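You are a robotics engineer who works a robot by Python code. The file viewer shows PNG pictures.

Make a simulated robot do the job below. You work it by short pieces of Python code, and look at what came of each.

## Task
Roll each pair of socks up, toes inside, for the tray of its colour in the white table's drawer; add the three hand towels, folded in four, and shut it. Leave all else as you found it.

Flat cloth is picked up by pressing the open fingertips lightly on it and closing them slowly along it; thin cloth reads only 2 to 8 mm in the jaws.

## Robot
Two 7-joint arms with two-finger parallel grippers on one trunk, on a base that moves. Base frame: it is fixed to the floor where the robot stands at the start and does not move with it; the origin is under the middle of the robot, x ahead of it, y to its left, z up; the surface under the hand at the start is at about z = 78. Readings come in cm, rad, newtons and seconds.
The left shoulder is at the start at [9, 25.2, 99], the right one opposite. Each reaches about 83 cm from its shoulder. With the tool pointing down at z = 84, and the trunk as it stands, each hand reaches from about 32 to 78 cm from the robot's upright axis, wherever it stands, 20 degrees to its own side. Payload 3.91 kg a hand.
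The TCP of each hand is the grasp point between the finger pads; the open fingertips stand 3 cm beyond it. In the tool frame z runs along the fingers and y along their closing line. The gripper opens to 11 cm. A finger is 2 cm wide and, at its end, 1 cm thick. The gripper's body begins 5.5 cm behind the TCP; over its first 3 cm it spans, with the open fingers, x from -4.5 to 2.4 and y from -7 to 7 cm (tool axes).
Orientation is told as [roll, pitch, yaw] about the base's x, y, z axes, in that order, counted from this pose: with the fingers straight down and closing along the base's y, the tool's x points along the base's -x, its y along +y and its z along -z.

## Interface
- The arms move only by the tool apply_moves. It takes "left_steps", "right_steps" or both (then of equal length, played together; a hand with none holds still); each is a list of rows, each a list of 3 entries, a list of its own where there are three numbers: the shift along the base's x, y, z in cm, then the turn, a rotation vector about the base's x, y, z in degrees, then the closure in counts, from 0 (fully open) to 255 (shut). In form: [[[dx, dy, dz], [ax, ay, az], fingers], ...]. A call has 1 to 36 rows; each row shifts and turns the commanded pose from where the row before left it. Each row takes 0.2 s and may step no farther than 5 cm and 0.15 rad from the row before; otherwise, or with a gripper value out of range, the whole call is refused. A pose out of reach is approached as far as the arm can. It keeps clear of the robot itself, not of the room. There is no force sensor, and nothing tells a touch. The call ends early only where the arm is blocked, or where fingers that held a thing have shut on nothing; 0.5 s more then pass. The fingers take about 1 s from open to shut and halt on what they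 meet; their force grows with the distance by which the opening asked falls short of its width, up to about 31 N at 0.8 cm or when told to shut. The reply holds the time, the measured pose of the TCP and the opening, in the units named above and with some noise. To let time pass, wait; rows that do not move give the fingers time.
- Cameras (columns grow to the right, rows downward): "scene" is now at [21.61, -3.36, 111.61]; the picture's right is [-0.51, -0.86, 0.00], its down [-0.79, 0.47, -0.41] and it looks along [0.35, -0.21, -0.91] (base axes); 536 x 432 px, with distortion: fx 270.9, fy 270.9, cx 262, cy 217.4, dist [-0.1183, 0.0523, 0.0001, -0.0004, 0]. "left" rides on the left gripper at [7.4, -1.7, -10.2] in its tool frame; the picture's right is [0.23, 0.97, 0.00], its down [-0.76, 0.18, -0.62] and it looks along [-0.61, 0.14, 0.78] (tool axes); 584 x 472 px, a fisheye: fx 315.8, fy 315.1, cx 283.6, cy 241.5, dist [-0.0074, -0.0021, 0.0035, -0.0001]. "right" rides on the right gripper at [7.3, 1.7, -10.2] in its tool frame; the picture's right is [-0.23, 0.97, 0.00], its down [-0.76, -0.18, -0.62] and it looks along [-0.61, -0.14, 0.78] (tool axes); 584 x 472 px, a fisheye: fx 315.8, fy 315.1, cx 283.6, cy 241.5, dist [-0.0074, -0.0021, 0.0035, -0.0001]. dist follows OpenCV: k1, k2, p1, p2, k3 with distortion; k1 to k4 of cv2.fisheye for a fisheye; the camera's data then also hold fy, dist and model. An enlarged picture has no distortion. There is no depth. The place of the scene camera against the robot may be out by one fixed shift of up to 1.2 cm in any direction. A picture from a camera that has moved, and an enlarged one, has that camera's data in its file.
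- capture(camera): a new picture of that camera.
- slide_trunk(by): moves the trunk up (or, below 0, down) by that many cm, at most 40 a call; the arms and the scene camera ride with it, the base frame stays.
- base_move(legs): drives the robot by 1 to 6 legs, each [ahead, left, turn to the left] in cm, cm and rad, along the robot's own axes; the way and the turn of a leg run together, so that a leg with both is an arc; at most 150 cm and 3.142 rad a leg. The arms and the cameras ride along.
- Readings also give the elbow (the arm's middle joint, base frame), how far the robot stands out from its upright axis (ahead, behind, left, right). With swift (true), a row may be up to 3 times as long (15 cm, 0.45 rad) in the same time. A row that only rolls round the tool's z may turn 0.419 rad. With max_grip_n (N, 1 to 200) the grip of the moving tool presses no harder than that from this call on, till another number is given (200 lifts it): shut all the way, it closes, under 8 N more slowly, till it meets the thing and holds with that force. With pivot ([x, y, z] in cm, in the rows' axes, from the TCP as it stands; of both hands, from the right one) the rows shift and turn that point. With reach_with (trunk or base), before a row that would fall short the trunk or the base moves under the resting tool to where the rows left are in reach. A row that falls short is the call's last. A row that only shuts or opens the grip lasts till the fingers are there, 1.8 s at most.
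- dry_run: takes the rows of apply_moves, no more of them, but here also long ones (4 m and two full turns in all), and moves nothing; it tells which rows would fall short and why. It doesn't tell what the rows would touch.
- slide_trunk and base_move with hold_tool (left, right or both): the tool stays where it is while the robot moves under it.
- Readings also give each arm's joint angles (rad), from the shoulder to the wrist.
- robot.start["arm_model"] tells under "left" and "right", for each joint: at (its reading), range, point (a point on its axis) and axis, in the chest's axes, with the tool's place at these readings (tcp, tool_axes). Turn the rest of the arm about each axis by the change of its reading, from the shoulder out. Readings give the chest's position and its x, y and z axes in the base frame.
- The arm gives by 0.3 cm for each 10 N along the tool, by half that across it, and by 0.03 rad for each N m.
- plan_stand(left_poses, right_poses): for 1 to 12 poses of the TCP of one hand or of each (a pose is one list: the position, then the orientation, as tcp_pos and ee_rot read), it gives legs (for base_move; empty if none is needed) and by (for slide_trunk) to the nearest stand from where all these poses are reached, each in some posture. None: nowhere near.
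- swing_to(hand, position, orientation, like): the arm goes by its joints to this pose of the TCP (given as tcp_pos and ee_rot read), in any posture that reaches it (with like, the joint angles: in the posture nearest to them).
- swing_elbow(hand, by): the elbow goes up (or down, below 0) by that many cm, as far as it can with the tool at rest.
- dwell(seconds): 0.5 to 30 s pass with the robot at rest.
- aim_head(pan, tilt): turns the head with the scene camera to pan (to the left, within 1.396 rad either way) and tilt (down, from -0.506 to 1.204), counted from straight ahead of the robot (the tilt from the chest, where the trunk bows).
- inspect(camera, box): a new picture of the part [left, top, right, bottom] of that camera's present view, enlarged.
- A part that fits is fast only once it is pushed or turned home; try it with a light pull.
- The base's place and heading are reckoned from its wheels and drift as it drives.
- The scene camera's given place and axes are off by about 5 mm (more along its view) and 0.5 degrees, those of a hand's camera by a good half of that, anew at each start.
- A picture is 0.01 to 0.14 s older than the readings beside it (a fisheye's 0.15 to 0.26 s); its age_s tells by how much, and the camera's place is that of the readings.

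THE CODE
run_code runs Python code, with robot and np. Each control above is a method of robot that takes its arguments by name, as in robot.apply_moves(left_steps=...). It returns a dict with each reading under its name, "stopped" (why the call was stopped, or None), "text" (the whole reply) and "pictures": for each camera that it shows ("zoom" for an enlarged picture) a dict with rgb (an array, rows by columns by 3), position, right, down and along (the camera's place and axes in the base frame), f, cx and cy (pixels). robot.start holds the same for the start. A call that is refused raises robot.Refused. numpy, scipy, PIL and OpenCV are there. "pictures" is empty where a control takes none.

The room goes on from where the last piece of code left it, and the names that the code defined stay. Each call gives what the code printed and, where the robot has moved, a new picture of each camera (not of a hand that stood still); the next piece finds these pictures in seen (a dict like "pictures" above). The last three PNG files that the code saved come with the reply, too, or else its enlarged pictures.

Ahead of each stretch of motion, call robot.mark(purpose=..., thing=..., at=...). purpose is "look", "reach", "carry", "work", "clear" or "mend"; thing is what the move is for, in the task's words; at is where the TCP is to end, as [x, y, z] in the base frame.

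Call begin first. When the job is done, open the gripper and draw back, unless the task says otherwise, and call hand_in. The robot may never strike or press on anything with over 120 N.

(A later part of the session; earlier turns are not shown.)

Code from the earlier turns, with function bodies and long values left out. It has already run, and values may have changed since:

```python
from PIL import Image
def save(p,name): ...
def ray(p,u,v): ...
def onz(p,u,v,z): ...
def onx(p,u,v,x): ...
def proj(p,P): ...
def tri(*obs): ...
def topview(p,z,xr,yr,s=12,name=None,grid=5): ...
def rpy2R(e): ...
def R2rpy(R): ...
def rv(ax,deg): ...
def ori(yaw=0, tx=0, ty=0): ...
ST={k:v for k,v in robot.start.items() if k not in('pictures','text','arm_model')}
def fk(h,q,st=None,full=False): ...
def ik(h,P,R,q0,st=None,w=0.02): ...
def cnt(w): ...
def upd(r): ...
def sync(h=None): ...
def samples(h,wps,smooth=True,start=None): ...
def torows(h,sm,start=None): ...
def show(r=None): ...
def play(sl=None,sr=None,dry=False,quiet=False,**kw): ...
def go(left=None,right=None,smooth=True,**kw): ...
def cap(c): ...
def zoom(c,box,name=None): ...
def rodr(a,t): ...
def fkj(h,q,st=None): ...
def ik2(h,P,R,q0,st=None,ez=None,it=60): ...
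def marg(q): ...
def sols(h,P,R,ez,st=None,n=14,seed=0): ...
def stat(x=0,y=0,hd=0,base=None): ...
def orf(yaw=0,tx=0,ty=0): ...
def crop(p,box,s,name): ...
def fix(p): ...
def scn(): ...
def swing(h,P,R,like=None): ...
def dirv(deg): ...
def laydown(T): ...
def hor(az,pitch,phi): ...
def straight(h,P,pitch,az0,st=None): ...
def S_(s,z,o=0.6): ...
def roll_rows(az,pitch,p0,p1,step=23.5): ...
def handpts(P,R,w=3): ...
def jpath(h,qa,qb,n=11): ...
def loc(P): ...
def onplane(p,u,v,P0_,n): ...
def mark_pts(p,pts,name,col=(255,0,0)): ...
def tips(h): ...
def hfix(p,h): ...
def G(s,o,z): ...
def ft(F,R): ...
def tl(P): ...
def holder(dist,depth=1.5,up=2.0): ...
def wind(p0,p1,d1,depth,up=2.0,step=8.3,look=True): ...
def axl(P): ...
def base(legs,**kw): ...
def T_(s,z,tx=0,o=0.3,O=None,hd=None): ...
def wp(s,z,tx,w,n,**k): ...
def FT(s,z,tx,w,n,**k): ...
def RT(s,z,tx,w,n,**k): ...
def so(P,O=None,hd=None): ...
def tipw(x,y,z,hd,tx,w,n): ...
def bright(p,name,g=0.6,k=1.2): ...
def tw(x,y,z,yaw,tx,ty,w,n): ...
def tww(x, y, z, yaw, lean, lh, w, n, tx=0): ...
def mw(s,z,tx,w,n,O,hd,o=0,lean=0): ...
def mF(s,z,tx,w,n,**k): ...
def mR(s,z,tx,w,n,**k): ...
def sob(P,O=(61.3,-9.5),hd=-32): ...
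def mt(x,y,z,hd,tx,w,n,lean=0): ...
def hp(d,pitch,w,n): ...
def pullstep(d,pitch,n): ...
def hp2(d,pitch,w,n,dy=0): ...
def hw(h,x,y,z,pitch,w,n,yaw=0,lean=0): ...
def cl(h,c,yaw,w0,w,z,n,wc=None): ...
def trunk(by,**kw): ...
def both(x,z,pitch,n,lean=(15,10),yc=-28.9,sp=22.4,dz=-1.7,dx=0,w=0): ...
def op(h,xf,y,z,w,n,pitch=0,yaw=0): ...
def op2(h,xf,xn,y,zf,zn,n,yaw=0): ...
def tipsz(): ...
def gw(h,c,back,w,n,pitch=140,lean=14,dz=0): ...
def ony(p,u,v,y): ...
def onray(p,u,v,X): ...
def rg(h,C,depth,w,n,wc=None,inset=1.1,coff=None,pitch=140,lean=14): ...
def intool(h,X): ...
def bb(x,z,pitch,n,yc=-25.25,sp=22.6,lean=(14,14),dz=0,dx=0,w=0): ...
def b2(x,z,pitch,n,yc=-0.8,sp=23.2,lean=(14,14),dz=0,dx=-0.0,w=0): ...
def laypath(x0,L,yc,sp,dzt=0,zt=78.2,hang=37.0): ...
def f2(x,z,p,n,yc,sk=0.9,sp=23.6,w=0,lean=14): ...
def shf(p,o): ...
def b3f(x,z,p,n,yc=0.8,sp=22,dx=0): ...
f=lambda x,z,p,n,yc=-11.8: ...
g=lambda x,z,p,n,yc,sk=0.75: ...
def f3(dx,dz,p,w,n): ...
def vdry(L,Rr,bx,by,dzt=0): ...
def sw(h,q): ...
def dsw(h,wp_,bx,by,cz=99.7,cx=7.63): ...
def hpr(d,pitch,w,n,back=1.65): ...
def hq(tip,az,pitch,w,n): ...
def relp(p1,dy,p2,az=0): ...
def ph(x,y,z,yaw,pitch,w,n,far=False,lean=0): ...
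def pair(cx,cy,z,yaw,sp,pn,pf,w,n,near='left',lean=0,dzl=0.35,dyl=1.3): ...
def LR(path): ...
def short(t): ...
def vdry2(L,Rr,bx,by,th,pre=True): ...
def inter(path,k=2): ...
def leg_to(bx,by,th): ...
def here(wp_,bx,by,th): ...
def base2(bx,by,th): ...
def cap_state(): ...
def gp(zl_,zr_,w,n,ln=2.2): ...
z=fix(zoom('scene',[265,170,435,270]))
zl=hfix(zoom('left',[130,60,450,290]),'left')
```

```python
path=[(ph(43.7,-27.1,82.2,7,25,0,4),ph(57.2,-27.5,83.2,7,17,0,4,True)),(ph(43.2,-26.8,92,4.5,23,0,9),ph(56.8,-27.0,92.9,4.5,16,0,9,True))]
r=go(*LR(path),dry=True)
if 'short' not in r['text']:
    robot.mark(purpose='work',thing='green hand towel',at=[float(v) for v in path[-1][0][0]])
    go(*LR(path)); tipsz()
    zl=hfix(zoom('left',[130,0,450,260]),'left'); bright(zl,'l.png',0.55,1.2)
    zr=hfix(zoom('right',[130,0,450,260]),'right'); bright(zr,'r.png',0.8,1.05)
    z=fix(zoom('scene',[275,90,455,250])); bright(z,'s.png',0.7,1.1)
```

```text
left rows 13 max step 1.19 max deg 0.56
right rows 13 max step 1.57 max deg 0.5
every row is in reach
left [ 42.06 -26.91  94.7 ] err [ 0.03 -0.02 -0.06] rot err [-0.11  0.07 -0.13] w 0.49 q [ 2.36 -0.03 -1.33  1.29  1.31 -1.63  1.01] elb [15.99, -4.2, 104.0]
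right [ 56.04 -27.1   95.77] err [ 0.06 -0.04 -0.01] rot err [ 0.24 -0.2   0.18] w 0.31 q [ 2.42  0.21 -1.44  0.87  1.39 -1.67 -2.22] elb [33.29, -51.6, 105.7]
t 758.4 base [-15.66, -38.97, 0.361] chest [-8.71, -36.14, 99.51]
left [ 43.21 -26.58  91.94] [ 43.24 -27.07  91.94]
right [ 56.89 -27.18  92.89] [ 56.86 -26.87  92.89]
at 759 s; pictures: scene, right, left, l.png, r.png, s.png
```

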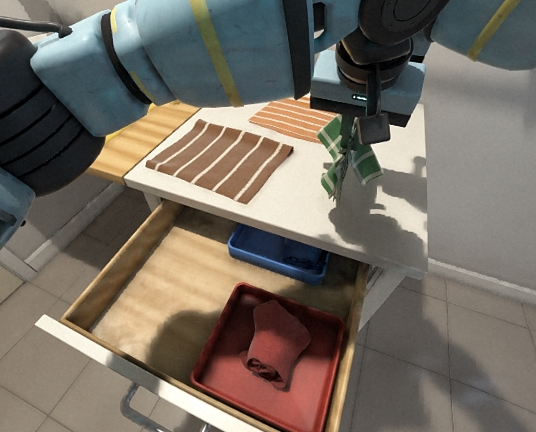

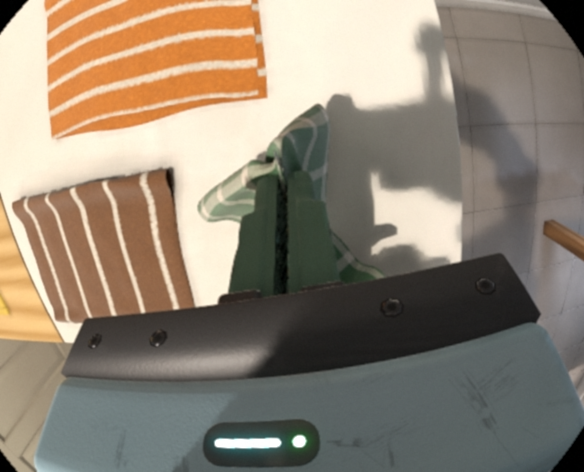

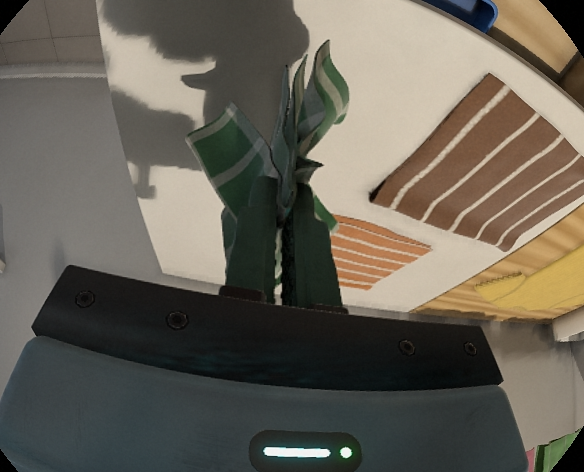

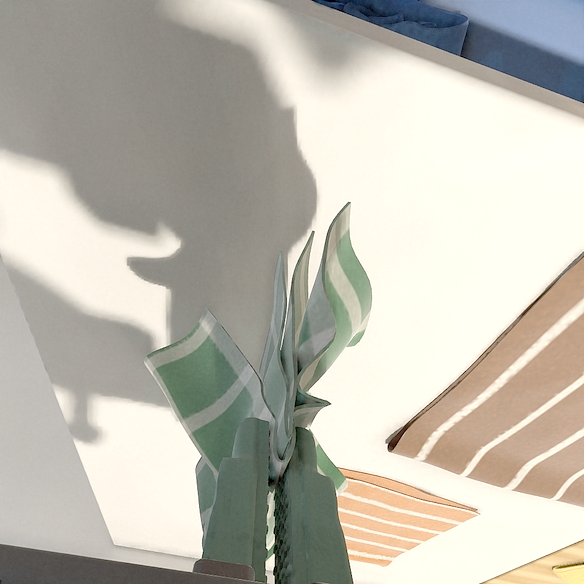

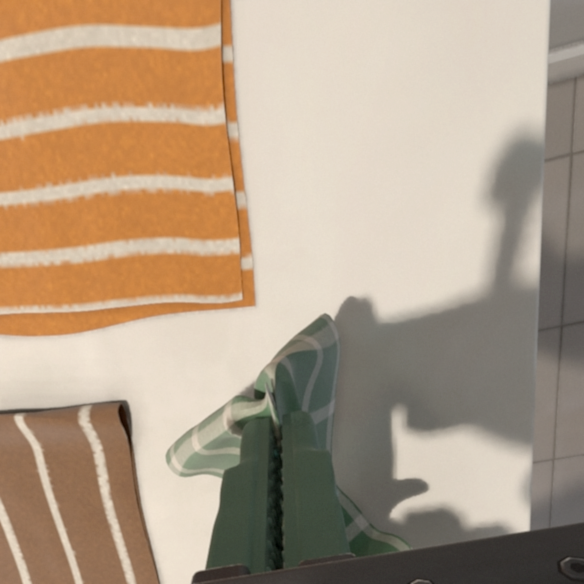

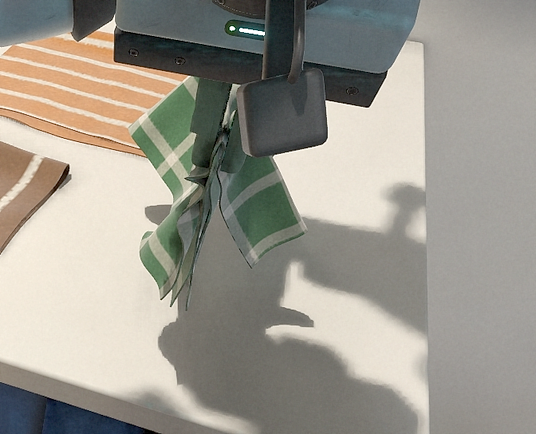

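```python
pl=hfix(cap('left'),'left'); pr=hfix(cap('right'),'right')
print('far right corner',tri((zr,328,316),(shf(zl,np.array([0.5,-1.2,-0.4])),203,565)))
print('far left corner',tri((zr,168,462),(shf(z,np.array([0,-0.3,-0.3])),128,127),(shf(zl,np.array([0.5,-1.2,-0.4])),347,487)))
for nm,a_,b_ in [('R outer hem',(208,310),(252,268)),('R outer rib',(145,362),(307,230)),('inner R',(281,252),(187,311)),('inner L',(313,231),(171,307)),('L outer',(350,202),(163,299))]:
    X,e=tri((zl,*a_),(shf(z,np.array([-0.3,0.7,0])),*b_)); print(nm,X.round(1),e)
def laypath2(cx,sp=13.6,zf=66.3,y0=0,pn=17,pf=12,**k):
    P=lambda y,z,n,lean=0,dx=0:pair(cx-0.058*y+dx,y+y0,z,3.3,sp,pn,pf,0,n,lean=lean,**k)
    return [P(9.5,88,6),P(10.5,81,5),P(4.5,78.3,5),P(-1,75.3,5,5),P(-6,70.8,5,13),P(-9.3,zf,5,20)]
for bx,by,th in [(-19.5,-17,20),(-21,-13,18),(-22,-12,18),(-22,-14,22),(-23,-10,15)]:
    path=[pair(44,-6,92.9,4,13.6,23,16,0,1),pair(30,4,92,3.3,13.6,19,13,0,1)]+laypath2(21)+[pair(22,-11,80,3.3,13.6,17,12,0,1,lean=10)]
    path2=[pair(48.6,-2,86,-3,18,26,24,5,1),pair(48.6,-2,78,-3,14.5,26,19,5,1),pair(48.6,-2,85,-3,14.5,26,19,0,1),pair(45,-2,93,-3,14.5,24,17,0,1)]
    print(bx,by,th,vdry2(*LR(inter(path)),bx,by,th),'|| brown',vdry2(*LR(inter(path2)),bx,by,th))
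```

```text
far right corner (array([ 60.97, -28.95,  90.56]), [0.4, 0.4])
far left corner (array([ 54.6 , -19.53,  84.99]), [0.09, 0.14, 0.23])
R outer hem [ 44.3 -30.3  83.9] [0.07, 0.07]
R outer rib [ 45.7 -32.6  86.8] [0.09, 0.09]
inner R [ 42.7 -27.4  80.1] [0.12, 0.12]
inner L [ 40.1 -26.6  82.4] [0.12, 0.12]
L outer [ 37.4 -26.2  85.4] [0.05, 0.05]
-19.5 -17 20 OK || brown OK
-21 -13 18 OK || brown OK
-22 -12 18 OK || brown OK
-22 -14 22 OK || brown OK
-23 -10 15 OK || brown OK
at 759 s; pictures: scene
```

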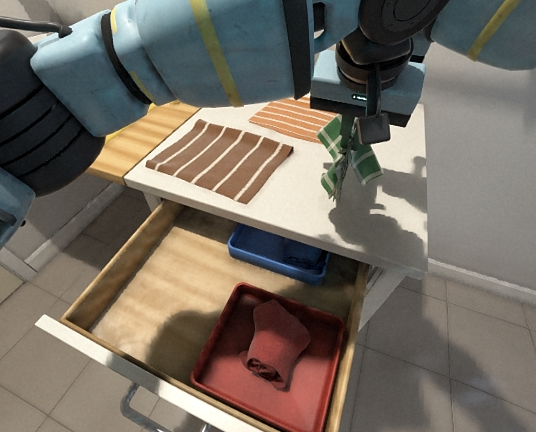

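```python
S1=(-21,-14.5,20)
robot.mark(purpose='carry',thing='green hand towel',at=[37,-2.5,94.7])
base2(*S1); show(); tipsz()
ps=scn(); pl=hfix(cap('left'),'left'); pr=hfix(cap('right'),'right')
Image.fromarray(ps['rgb']).resize((1072,864),Image.BICUBIC).save('s.png')
```

```text
base None [-20.84, -14.24, 0.341] [77.0, 32.0, 31.0, 36.0]
left [37.04 -3.23 94.65] err [0. 0. 0.] rot err [0. 0. 0.] w 0.49 q [ 2.36 -0.03 -1.33  1.29  1.31 -1.63  1.01] elb [11.3, 19.71, 104.0]
right [50.97 -3.59 95.76] err [0. 0. 0.] rot err [0. 0. 0.] w 0.31 q [ 2.42  0.21 -1.44  0.88  1.39 -1.67 -2.22] elb [28.0, -27.88, 105.7]
t 762.1 base [-20.84, -14.24, 0.341] chest [-13.86, -11.85, 99.51]
left [38.19 -2.92 91.89] [38.22 -3.4  91.89]
right [51.81 -3.67 92.88] [51.79 -3.37 92.88]
at 763 s; pictures: scene, right, left, s.png
```

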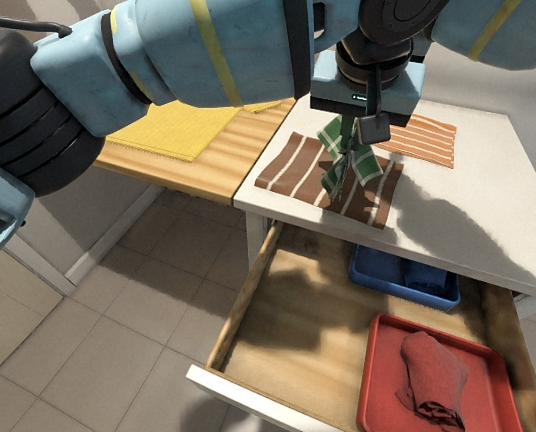

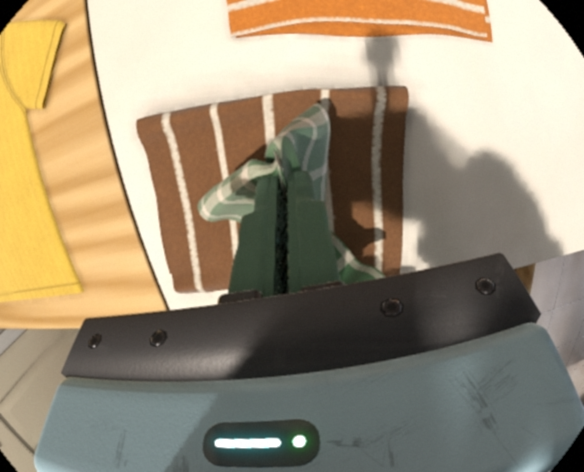

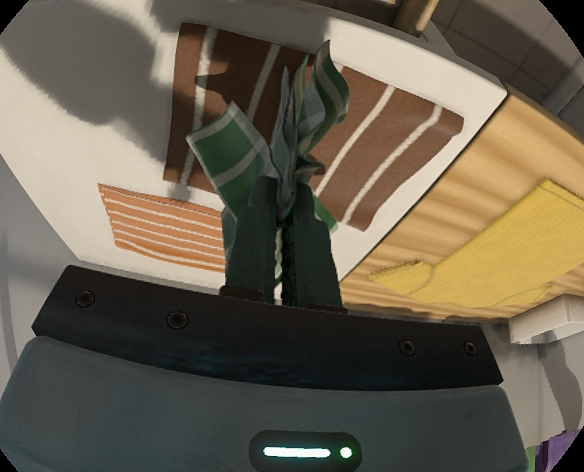

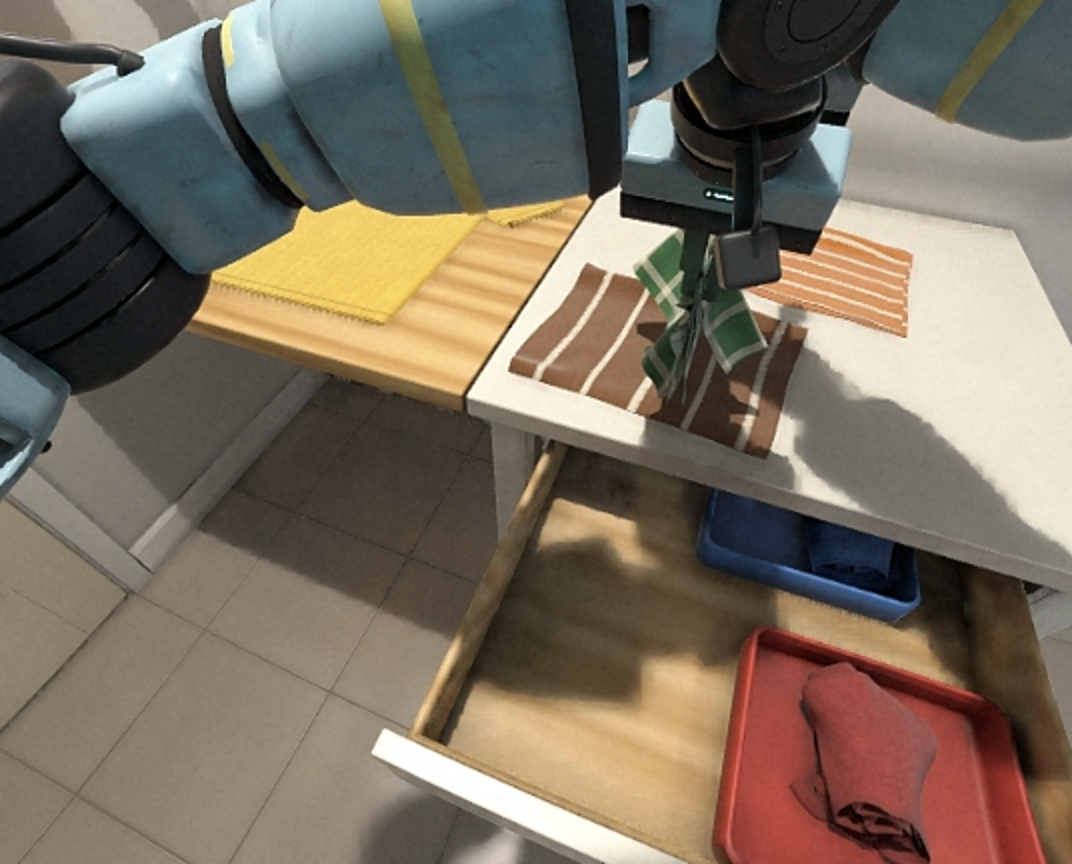

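```python
for nm,(u,v),zz in [('tFL',(466,398),78.15),('tEdge',(860,510),78.15),('wallTopN',(417,732),73.8),('wallTopF',(553,443),73.8),('floorN',(446,745),65),('floorF',(557,495),65),('panelInL',(385,729),74.3),('innerFront',(560,806),73.8),('trayFL',(748,630),69.3),('trayL',(717,820),69.3),('blueNL',(697,548),69.3)]:
    print(nm,onz(ps,u/2,v/2,zz).round(1))
print('table corner L cam',onz(pl,507,93,78.2).round(1),' wall top L cam',onz(pl,424,25,73.8).round(1))
zs=fix(zoom('scene',[180,320,300,430])); bright(zs,'s.png',0.8,1.0)
```

```text
tFL [32.6 14.  78.2]
tEdge [ 35.2 -20.9  78.2]
wallTopN [ 6.9  3.8 73.8]
wallTopF [34.5  5.8 73.8]
floorN [ 8.1  3.4 65. ]
floorF [34.9  5.1 65. ]
panelInL [ 6.1  5.8 74.3]
innerFront [ 7.1 -6.6 73.8]
trayFL [ 26.1 -16.2  69.3]
trayL [ 11.4 -17.   69.3]
blueNL [ 32.1 -10.2  69.3]
table corner L cam [32.4 14.4 78.2]  wall top L cam [32.1  6.2 73.8]
at 763 s; pictures: s.png
```

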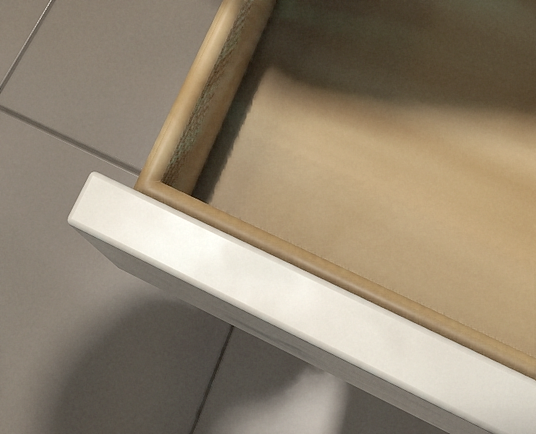

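```python
def LP(y,z,n,lean=0,a=0,pn=15.5,pf=12.5,w=0,cx=21.1,sp=13.6,dep=1.4,yaw=3.8):
    # a: inclination of the cloth from vertical (deg); dep: how much deeper the near bite is
    return pair(cx-0.07*y,y,z,yaw,sp,pn,pf,w,n,lean=lean,dzl=0.4-dep*np.cos(np.radians(a)),dyl=1.15+dep*np.sin(np.radians(a)))
path=[pair(34,2,93,3.6,13.6,20,14.5,0,7,dzl=-1,dyl=1.15),LP(9.5,91,8,pn=16.5,pf=13),LP(11.5,82,6),LP(5,79.3,6,0,20),LP(-0.5,76.3,5,3,50)]
rest=[LP(-5.5,71.8,5,8,65),LP(-9,67.8,5,12,80),LP(-9.8,66.3,2,12,85)]
r=go(*LR(path+rest),dry=True)
for i,((p,R,w),(p2,R2,_)) in enumerate(zip(samples('left',LR(path+rest)[0]),samples('right',LR(path+rest)[1]))):
    if i%2==0: print(i,(p+3*R[:,2]).round(1),(p2+3*R2[:,2]).round(1))
```

```text
left rows 44 max step 2.47 max deg 1.0
right rows 44 max step 2.48 max deg 1.0
every row is in reach
0 [36.7 -2.4 91.9] [50.3 -2.7 92.9]
2 [33.6 -0.7 92. ] [47.2 -1.  93. ]
4 [30.4  1.  92. ] [44.   0.7 93. ]
6 [27.2  2.7 92. ] [40.8  2.4 93. ]
8 [23.3  4.7 91.8] [36.9  4.4 92.9]
10 [18.9  6.9 91.4] [32.4  6.6 92.4]
12 [15.2  8.8 90.8] [28.8  8.6 91.8]
14 [13.6 10.2 90. ] [27.2 10.  91. ]
16 [13.6 11.1 87.6] [27.1 10.9 88.6]
18 [13.5 11.9 83.7] [27.1 11.6 84.8]
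20 [13.5 12.2 81. ] [27.1 12.  82. ]
22 [13.6 11.1 79.9] [27.2 10.8 80.9]
24 [13.8  8.6 79.2] [27.3  8.1 80.2]
26 [14.   6.2 78.4] [27.5  5.5 79.3]
28 [14.1  4.2 77.4] [27.7  3.2 78.2]
30 [14.3  2.3 76.4] [27.8  1.  77. ]
32 [14.4  0.3 75.1] [28.  -1.1 75.5]
34 [14.6 -1.7 73.3] [28.1 -3.2 73.6]
36 [14.7 -3.5 71.6] [28.3 -5.  71.8]
38 [14.8 -5.1 70.1] [28.4 -6.7 70.1]
40 [14.9 -6.4 68.7] [28.5 -8.  68.6]
42 [15.  -7.4 67.3] [28.5 -9.  67. ]
at 763 s; pictures: scene
```

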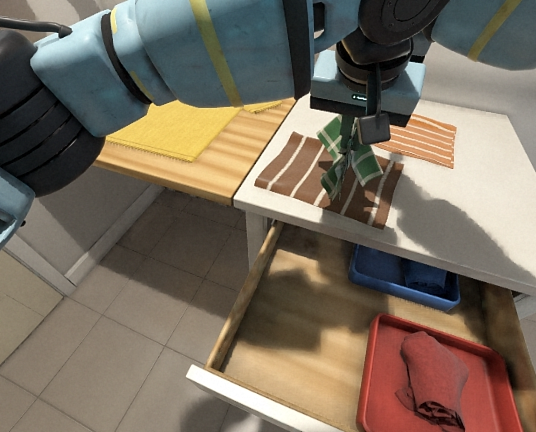

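```python
path=[pair(34,2,93,3.6,13.6,20,14.5,0,7,dzl=-1,dyl=1.15),LP(10.5,91,8,pn=16.5,pf=13),LP(12.5,81,7),LP(8.7,77.7,4,0,10),LP(4,77.0,4,0,40),LP(-0.5,75.5,4,3,65)]
r=go(*LR(path+rest),dry=True)
if 'short' not in r['text']:
    robot.mark(purpose='carry',thing='green hand towel',at=[14.4,-7,70])
    go(*LR(path)); tipsz()
    pl=hfix(cap('left'),'left'); pr=hfix(cap('right'),'right')
    bright(pl,'l.png',0.6,1.15)
    z=fix(zoom('scene',[150,210,400,420])); bright(z,'s.png',0.7,1.1)
```

```text
left rows 46 max step 2.56 max deg 1.0
right rows 46 max step 2.58 max deg 1.0
every row is in reach
left [13.58  1.26 78.21] err [ 0.02 -0.    0.01] rot err [-0.41  0.04  0.01] w 0.49 q [ 2.06  0.33 -1.51  2.29  1.2  -1.74  1.63] elb [6.7, 30.69, 93.5]
right [27.27 -0.22 78.41] err [-0.01  0.03 -0.01] rot err [-0.26 -0.02 -0.01] w 0.31 q [ 2.19  0.33 -1.59  1.86  1.32 -1.55 -1.33] elb [29.42, -31.62, 97.79]
t 770.6 base [-20.84, -14.22, 0.341] chest [-13.88, -11.83, 99.54]
left [14.35  1.69 75.33] [14.38  1.2  75.31]
right [27.92 -0.19 75.48] [27.9   0.12 75.49]
at 771 s; pictures: scene, right, left, l.png, s.png
```

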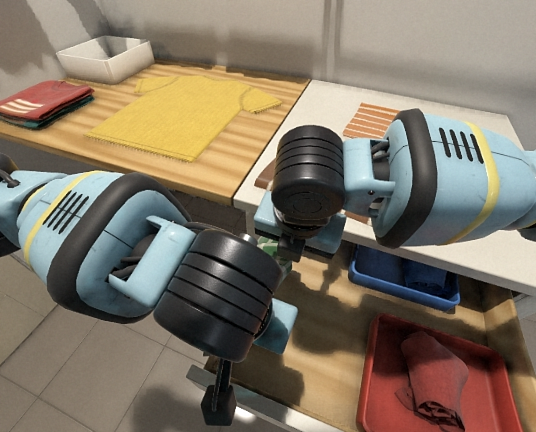

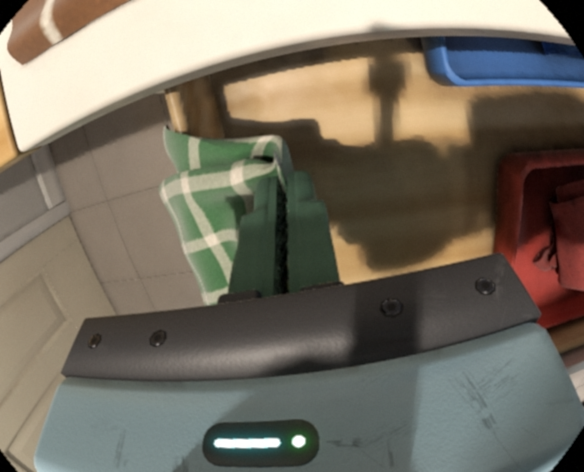

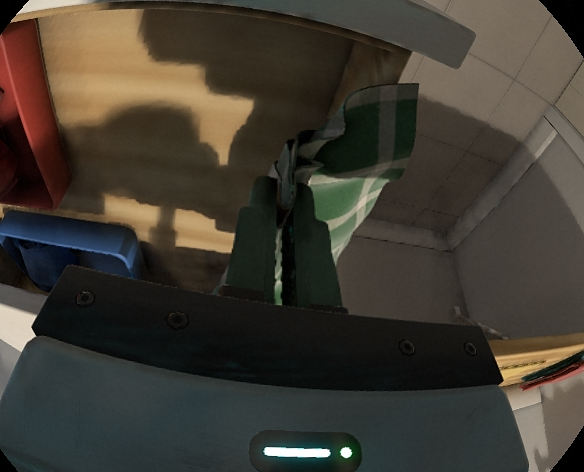

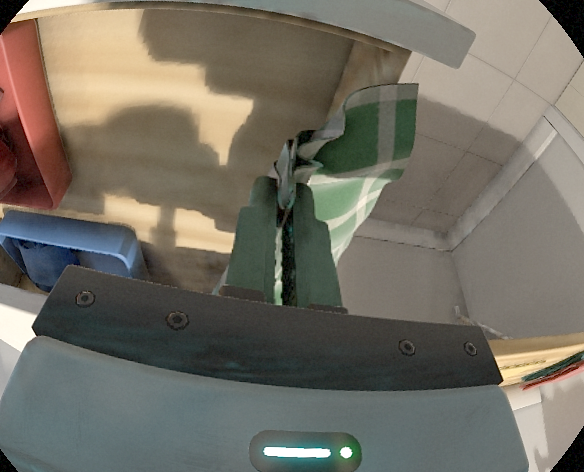

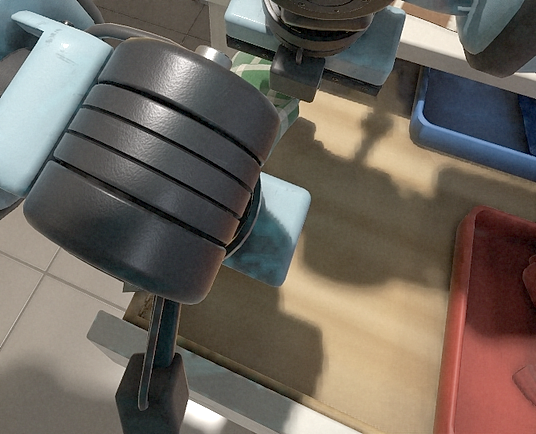

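```python
print('shadow',tri((z,375,128),(pr,388,76)))
print('blue corner',tri((z,415,140),(pr,438,80)),'red corner',tri((z,463,214),(pr,505,158)))
print('blue rim R',onz(pr,438,80,69.0).round(1),'red rim R',onz(pr,497,200,69.0).round(1),'wall R',onz(pr,173,95,73.2).round(1),'table edge R',onz(pr,400,30,77.8).round(1))
print('panel L',[onz(pl,u,v,74.5).round(1) for u,v in [(200,5),(330,25),(458,68)]],'cam',pl['position'],pr['position'])
```

```text
shadow (array([33.28, -7.55, 64.97]), [0.34, 0.34])
blue corner (array([ 32.89, -11.35,  66.19]), [0.18, 0.18]) red corner (array([ 26.83, -16.72,  67.32]), [0.18, 0.18])
blue rim R [ 32.9 -10.4  69. ] red rim R [ 24.  -15.3  69. ] wall R [34.   5.5 73.2] table edge R [34.7 -5.6 77.8]
panel L [array([ 6.4, -3.6, 74.5]), array([ 6. ,  0.9, 74.5]), array([ 5.5,  6.1, 74.5])] cam [ 3.7  -1.32 85.72] [32.52 -2.12 89.88]
at 771 s; pictures: none, as the robot has not moved
```

```python
rest=[LP(-5.5,72.3,5,8,70),LP(-9,68.6,5,12,78)]
go(*LR(rest)); tipsz()
pl=hfix(cap('left'),'left'); pr=hfix(cap('right'),'right')
bright(pl,'l.png',0.55,1.2); bright(pr,'r.png',0.7,1.1)
z=fix(zoom('scene',[180,230,400,420])); bright(z,'s.png',0.7,1.1)
```

```text
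left [14.12 -7.61 71.51] err [-0.06 -0.03 -0.03] rot err [-0.34 -0.03  0.04] w 0.49 q [ 2.04 -0.05 -1.74  2.    1.13 -1.76  1.76] elb [11.29, 18.99, 92.19]
right [27.92 -9.28 71.46] err [ 0.01 -0.08 -0.  ] rot err [-0.08  0.13  0.23] w 0.29 q [ 2.03  0.69 -1.65  2.13  1.09 -1.31 -1.35] elb [28.0, -43.8, 93.1]
t 773.5 base [-20.84, -14.22, 0.341] chest [-13.86, -11.85, 99.5]
left [14.87 -6.73 68.73] [14.9  -7.21 68.63]
right [28.53 -8.77 68.56] [28.51 -8.49 68.62]
at 774 s; pictures: scene, right, left, l.png, r.png, s.png
```

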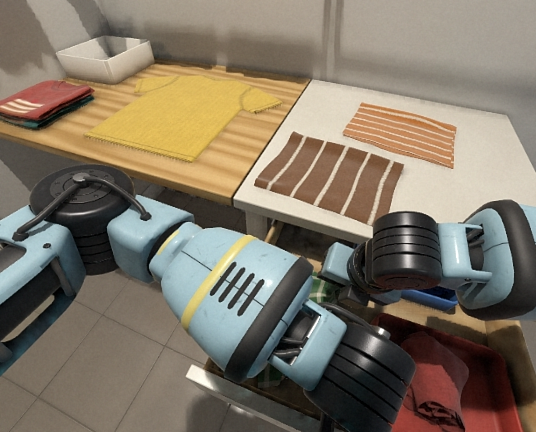

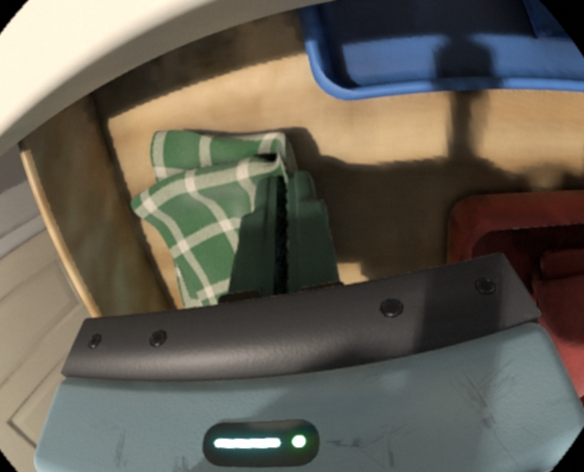

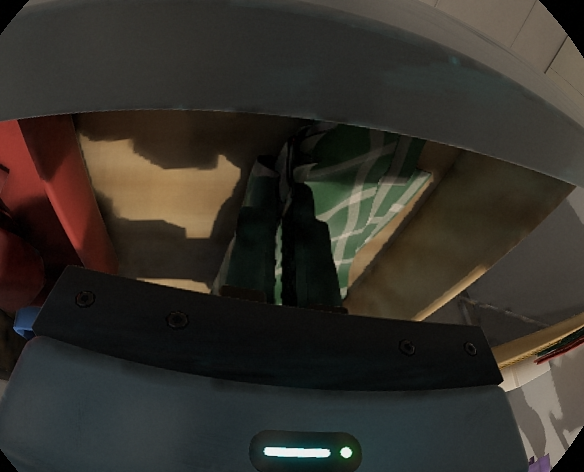

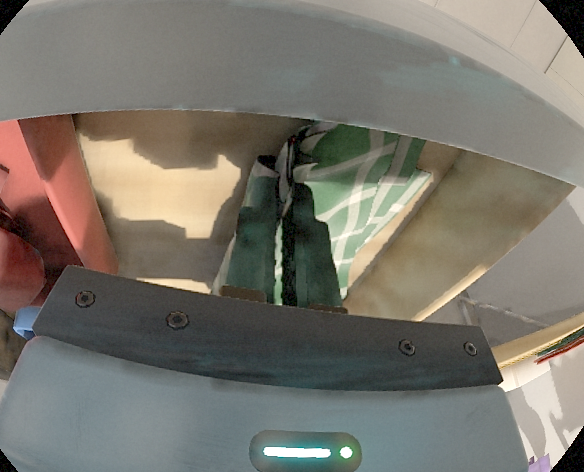

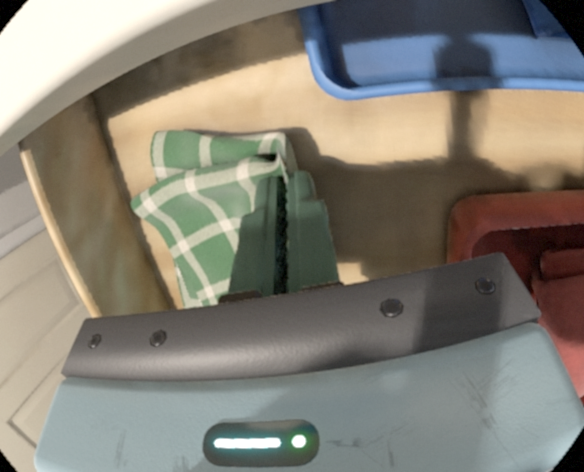

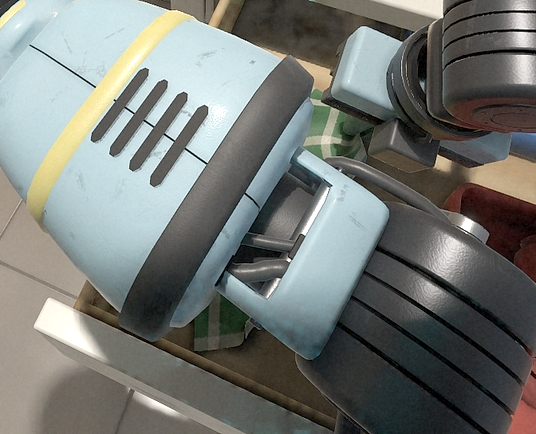

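```python
a=[LP(-10.2,66.8,3,12,85)]
b=[LP(-11.1,66.9,3,12,85,w=2.2),LP(-12.4,67.8,3,12,85,w=2.2),LP(-12.4,72,3,9,85,w=2.4),LP(-9,80,5,3,85,w=3.5,sp=15,pn=17)]
r=go(*LR(a+b),dry=True)
if 'short' not in r['text']:
    go(*LR(a),quiet=False)
    robot.mark(purpose='clear',thing='green hand towel',at=[float(v) for v in b[-1][0][0]])
    go(*LR(b)); tipsz()
    pl=hfix(cap('left'),'left'); pr=hfix(cap('right'),'right')
    bright(pl,'l.png',0.55,1.2); bright(pr,'r.png',0.7,1.1)
```

```text
left rows 17 max step 2.05 max deg 1.24
right rows 17 max step 2.05 max deg 1.2
every row is in reach
left [14.23 -8.89 70.05] err [-0.04 -0.13  0.14] rot err [ 0.16  0.03 -0.06] w 0.5 q [ 2.01 -0.09 -1.76  1.95  1.1  -1.75  1.76] elb [11.41, 17.59, 91.29]
right [ 27.94 -10.4   69.68] err [-0.05 -0.    0.02] rot err [-0.08  0.13  0.23] w 0.31 q [ 2.    0.73 -1.67  2.13  1.05 -1.28 -1.36] elb [27.51, -44.89, 92.3]
t 774.7 base [-20.84, -14.22, 0.341] chest [-13.89, -11.84, 99.5]
left [13.37 -7.25 83.15] err [-0.01 -0.09  0.01] rot err [-0.04 -0.04 -0.03] w 3.47 q [ 2.28  0.04 -1.52  2.15  1.39 -1.7   1.81] elb [11.01, 22.2, 100.89]
right [28.59 -8.73 82.9 ] err [ 0.01 -0.03 -0.02] rot err [ 0.13 -0.   -0.09] w 3.47 q [ 2.27  0.6  -1.54  2.07  1.42 -1.59 -1.39] elb [29.11, -40.5, 100.2]
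t 778.1 base [-20.84, -14.22, 0.341] chest [-13.86, -11.85, 99.51]
left [14.12 -5.32 80.38] [14.35 -8.77 80.2 ]
right [ 29.34 -10.26  79.88] [29.12 -6.8  80.07]
at 778 s; pictures: scene, right, left, l.png, r.png
```

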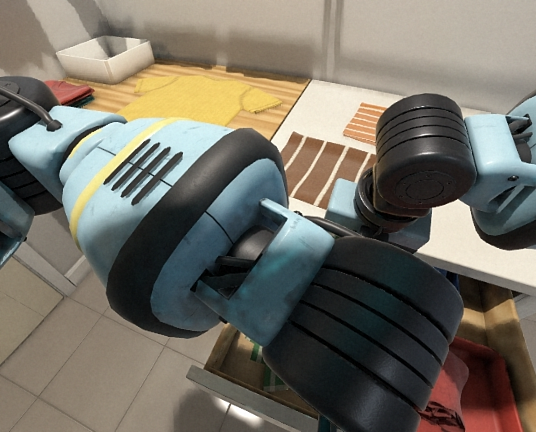

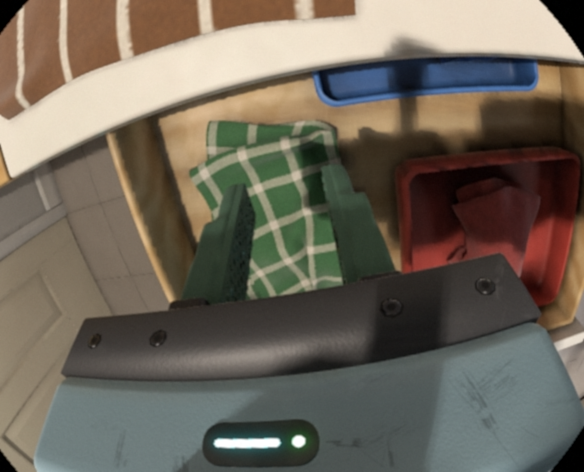

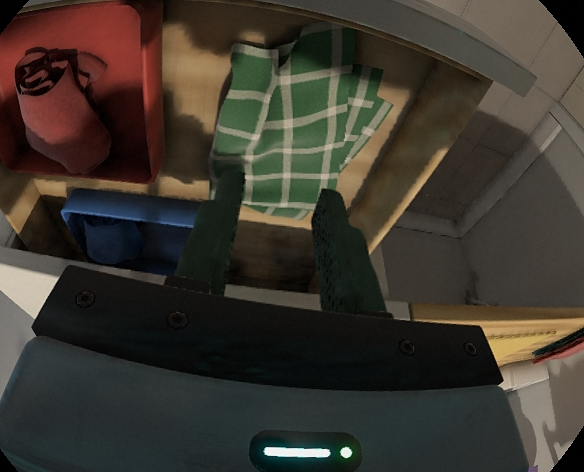

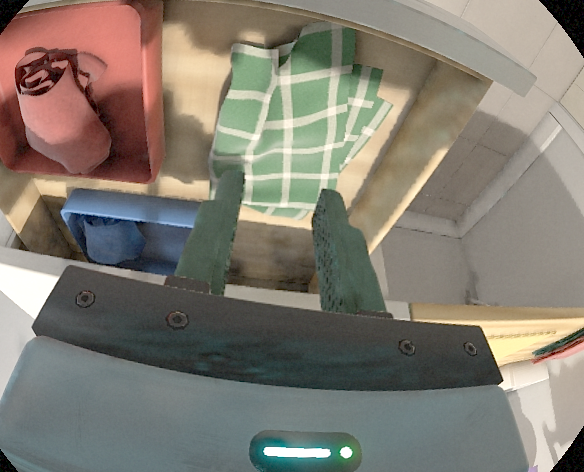

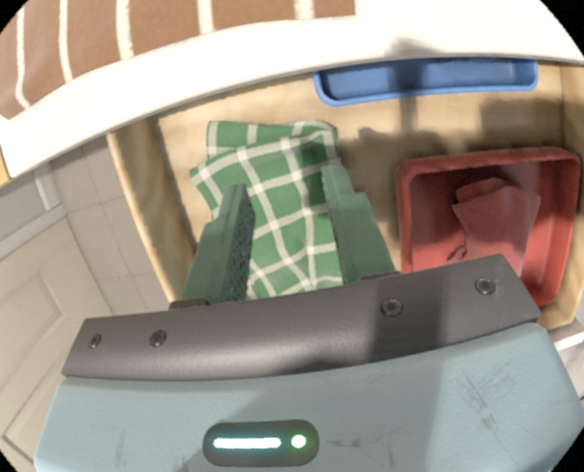

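```python
zl=hfix(zoom('left',[180,0,430,240]),'left'); bright(zl,'l.png',0.55,1.2)
t1=topview(zl,66.3,(4,36),(-20,8),s=20,grid=2); t2=topview(pr,66.0,(4,36),(-20,8),s=20,grid=2)
bright(np.hstack([t1,t2]),'t.png',0.65,1.1)
```

```text
at 778 s; pictures: l.png, t.png
```

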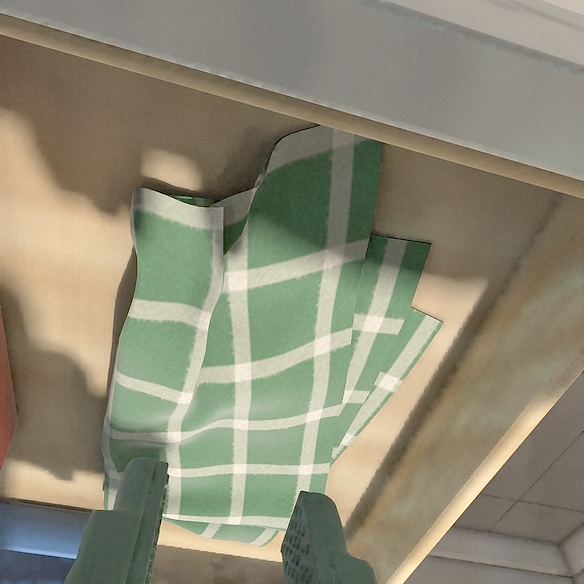

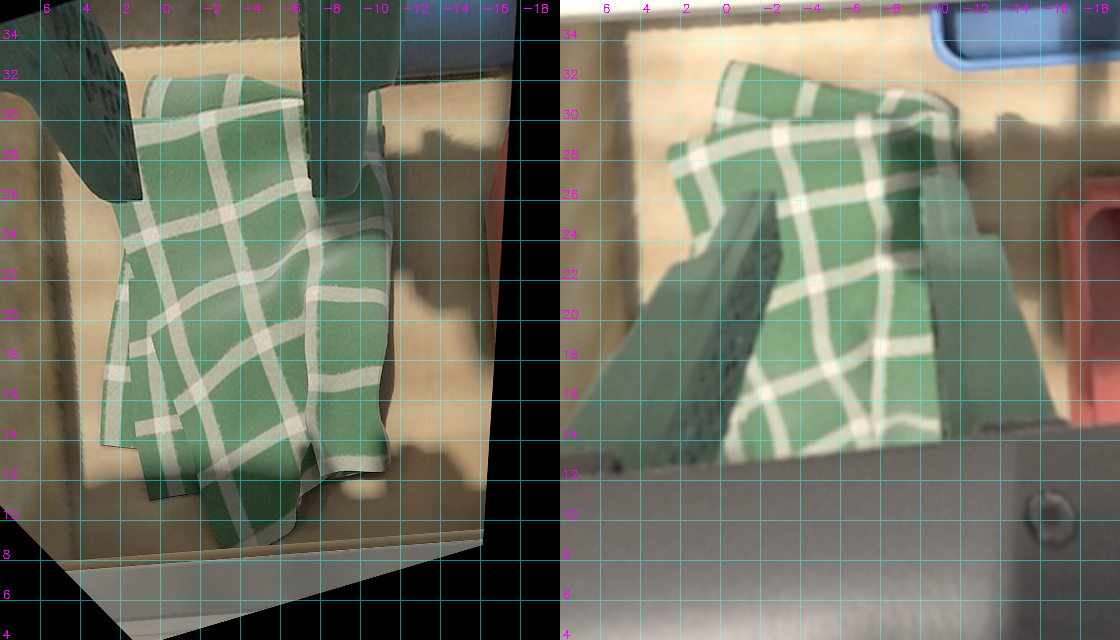

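```python
yw=-16; ey=dirv(yw+90); pin=np.array([14.0,-9.7,0])
def sp_(w,z,n,lean=2.0):
    c=pin+ey*w/2; return ph(c[0],c[1],z,yw,8,w,n,lean=lean)
Lp=[sp_(3.6,72,6),sp_(3.6,68.2,4),sp_(3.6,66.75,4)]
Rp=[ph(33,-7.5,85,2,14,4,5,True),ph(46,-4,87,-1,17,4.6,9,True)]
r=go(Lp+[sp_(7.2,66.7,5)],Rp+[(None,None,None,5)],dry=True)
if 'short' not in r['text']:
    robot.mark(purpose='mend',thing='green hand towel',at=[float(v) for v in Lp[-1][0]])
    go(Lp,Rp); tipsz()
    pl=hfix(cap('left'),'left'); bright(pl,'l.png',0.55,1.2)
```

```text
left rows 19 max step 1.59 max deg 3.57
right rows 19 max step 2.02 max deg 0.76
every row is in reach
left [14.06 -8.02 69.79] err [-0.01 -0.07  0.07] rot err [ 0.09 -0.05 -0.21] w 3.47 q [ 2.06  0.06 -1.76  2.02  1.2  -1.47  1.37] elb [10.41, 22.7, 92.7]
right [45.13 -4.04 89.8 ] err [ 0.01 -0.06 -0.07] rot err [-0.17 -0.19  0.23] w 4.68 q [ 2.38  0.36 -1.54  1.32  1.41 -1.62 -1.84] elb [29.01, -32.59, 103.8]
t 781.5 base [-20.84, -14.22, 0.341] chest [-13.88, -11.85, 99.56]
left [14.98 -6.37 66.88] [14.01 -9.7  66.76]
right [45.98 -6.4  86.94] [46.05 -1.72 86.93]
at 781 s; pictures: scene, right, left, l.png
```

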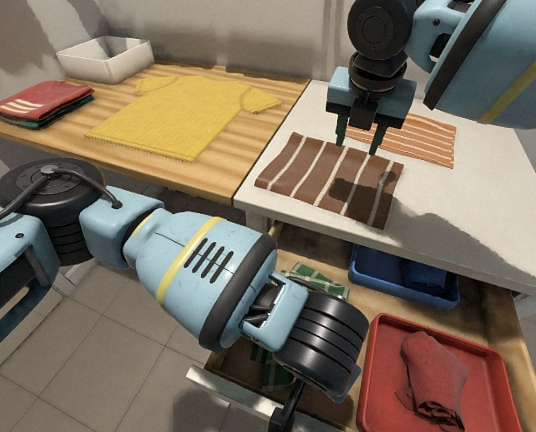

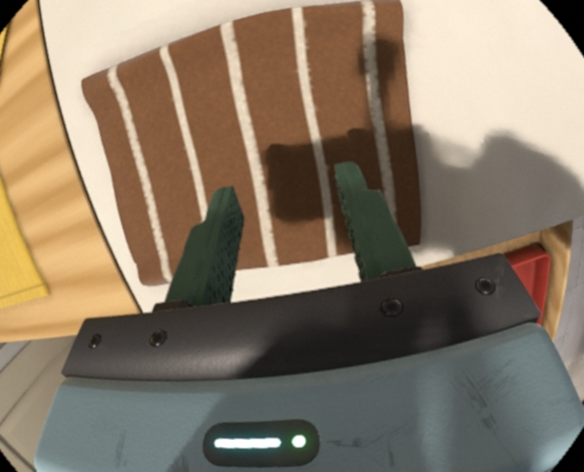

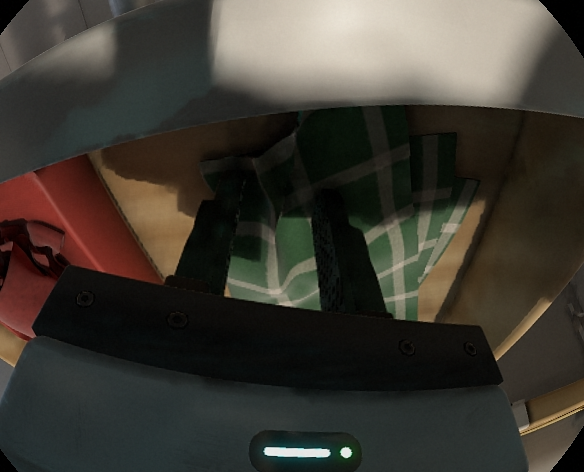

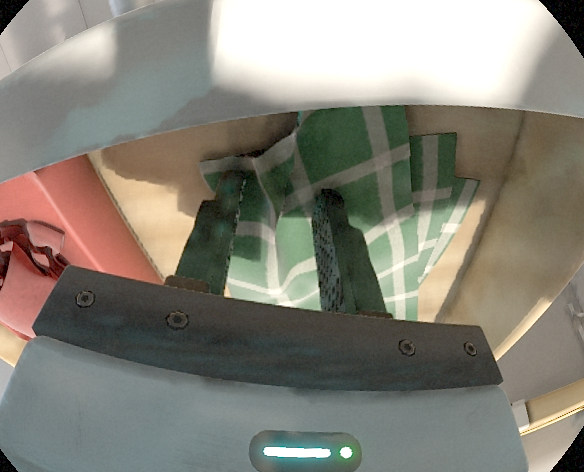

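```python
go([sp_(3.6,66.5,2,1.0)],None); tipsz()
go([sp_(7.0,66.5,8,0.5)],None); tipsz()
zl=hfix(zoom('left',[130,60,520,330]),'left'); bright(zl,'l.png',0.55,1.2)
```

```text
left [14.11 -7.95 69.63] err [ 0.03 -0.05  0.16] rot err [-0.07 -0.12 -0.19] w 3.46 q [ 2.05  0.07 -1.76  2.02  1.2  -1.45  1.36] elb [10.2, 23.09, 92.5]
right [45.11 -4.05 89.82] err [-0.01 -0.07 -0.05] rot err [-0.17 -0.3   0.23] w 4.68 q [ 2.38  0.36 -1.54  1.32  1.41 -1.62 -1.83] elb [29.01, -32.59, 103.8]
t 782.1 base [-20.84, -14.22, 0.341] chest [-13.89, -11.85, 99.56]
left [15.01 -6.36 66.69] [14.05 -9.68 66.63]
right [45.97 -6.41 86.96] [46.03 -1.73 86.95]
left [14.51 -6.35 69.61] err [-0.05 -0.1   0.14] rot err [-0.04 -0.19 -0.2 ] w 6.93 q [ 2.05  0.13 -1.76  2.04  1.19 -1.43  1.32] elb [9.6, 24.81, 92.5]
right [45.11 -4.06 89.81] err [-0.01 -0.08 -0.06] rot err [-0.22 -0.19  0.1 ] w 4.68 q [ 2.38  0.36 -1.54  1.32  1.41 -1.62 -1.83] elb [29.01, -32.59, 103.8]
t 784.0 base [-20.84, -14.22, 0.341] chest [-13.89, -11.85, 99.56]
left [15.89 -3.12 66.67] [13.96 -9.77 66.61]
right [45.96 -6.42 86.95] [46.03 -1.75 86.94]
at 784 s; pictures: scene, left, l.png
```

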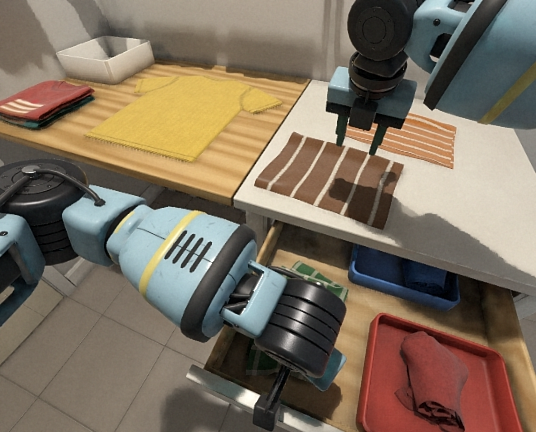

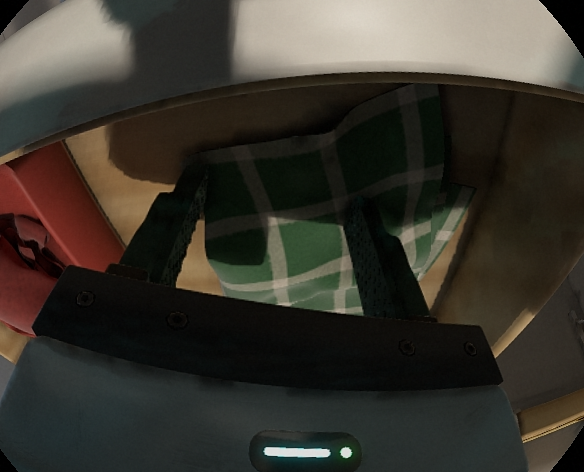

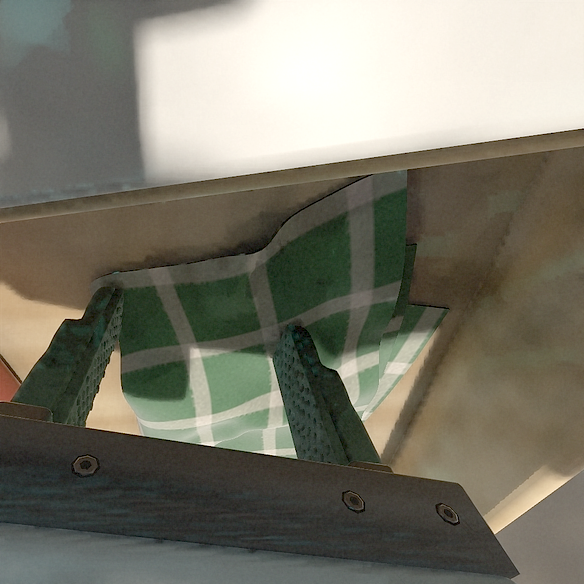

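```python
Lp=[sp_(7.0,70,3,0),ph(19,-5,82,-8,12,5.5,7)]
robot.mark(purpose='reach',thing='brown hand towel',at=[40,-0.5,88])
go(Lp,None)
pl=hfix(cap('left'),'left')
zl=hfix(zoom('left',[150,0,430,240]),'left'); bright(zl,'l.png',0.55,1.2)
t1=topview(pl,66.5,(4,36),(-20,8),s=22,grid=2); bright(t1,'t.png',0.6,1.15)
```

```text
left [18.38 -4.9  85.  ] err [-0.    0.01  0.07] rot err [-0.25  0.23  0.03] w 5.65 q [ 2.29  0.17 -1.48  2.01  1.49 -1.58  1.36] elb [9.51, 26.1, 101.29]
right [45.13 -4.05 89.79] err [ 0.01 -0.07 -0.08] rot err [-0.22 -0.19  0.1 ] w 4.68 q [ 2.38  0.36 -1.54  1.32  1.41 -1.62 -1.83] elb [29.01, -32.59, 103.8]
t 786.5 base [-20.84, -14.22, 0.341] chest [-13.87, -11.84, 99.53]
at 786 s; pictures: scene, left, l.png, t.png
```

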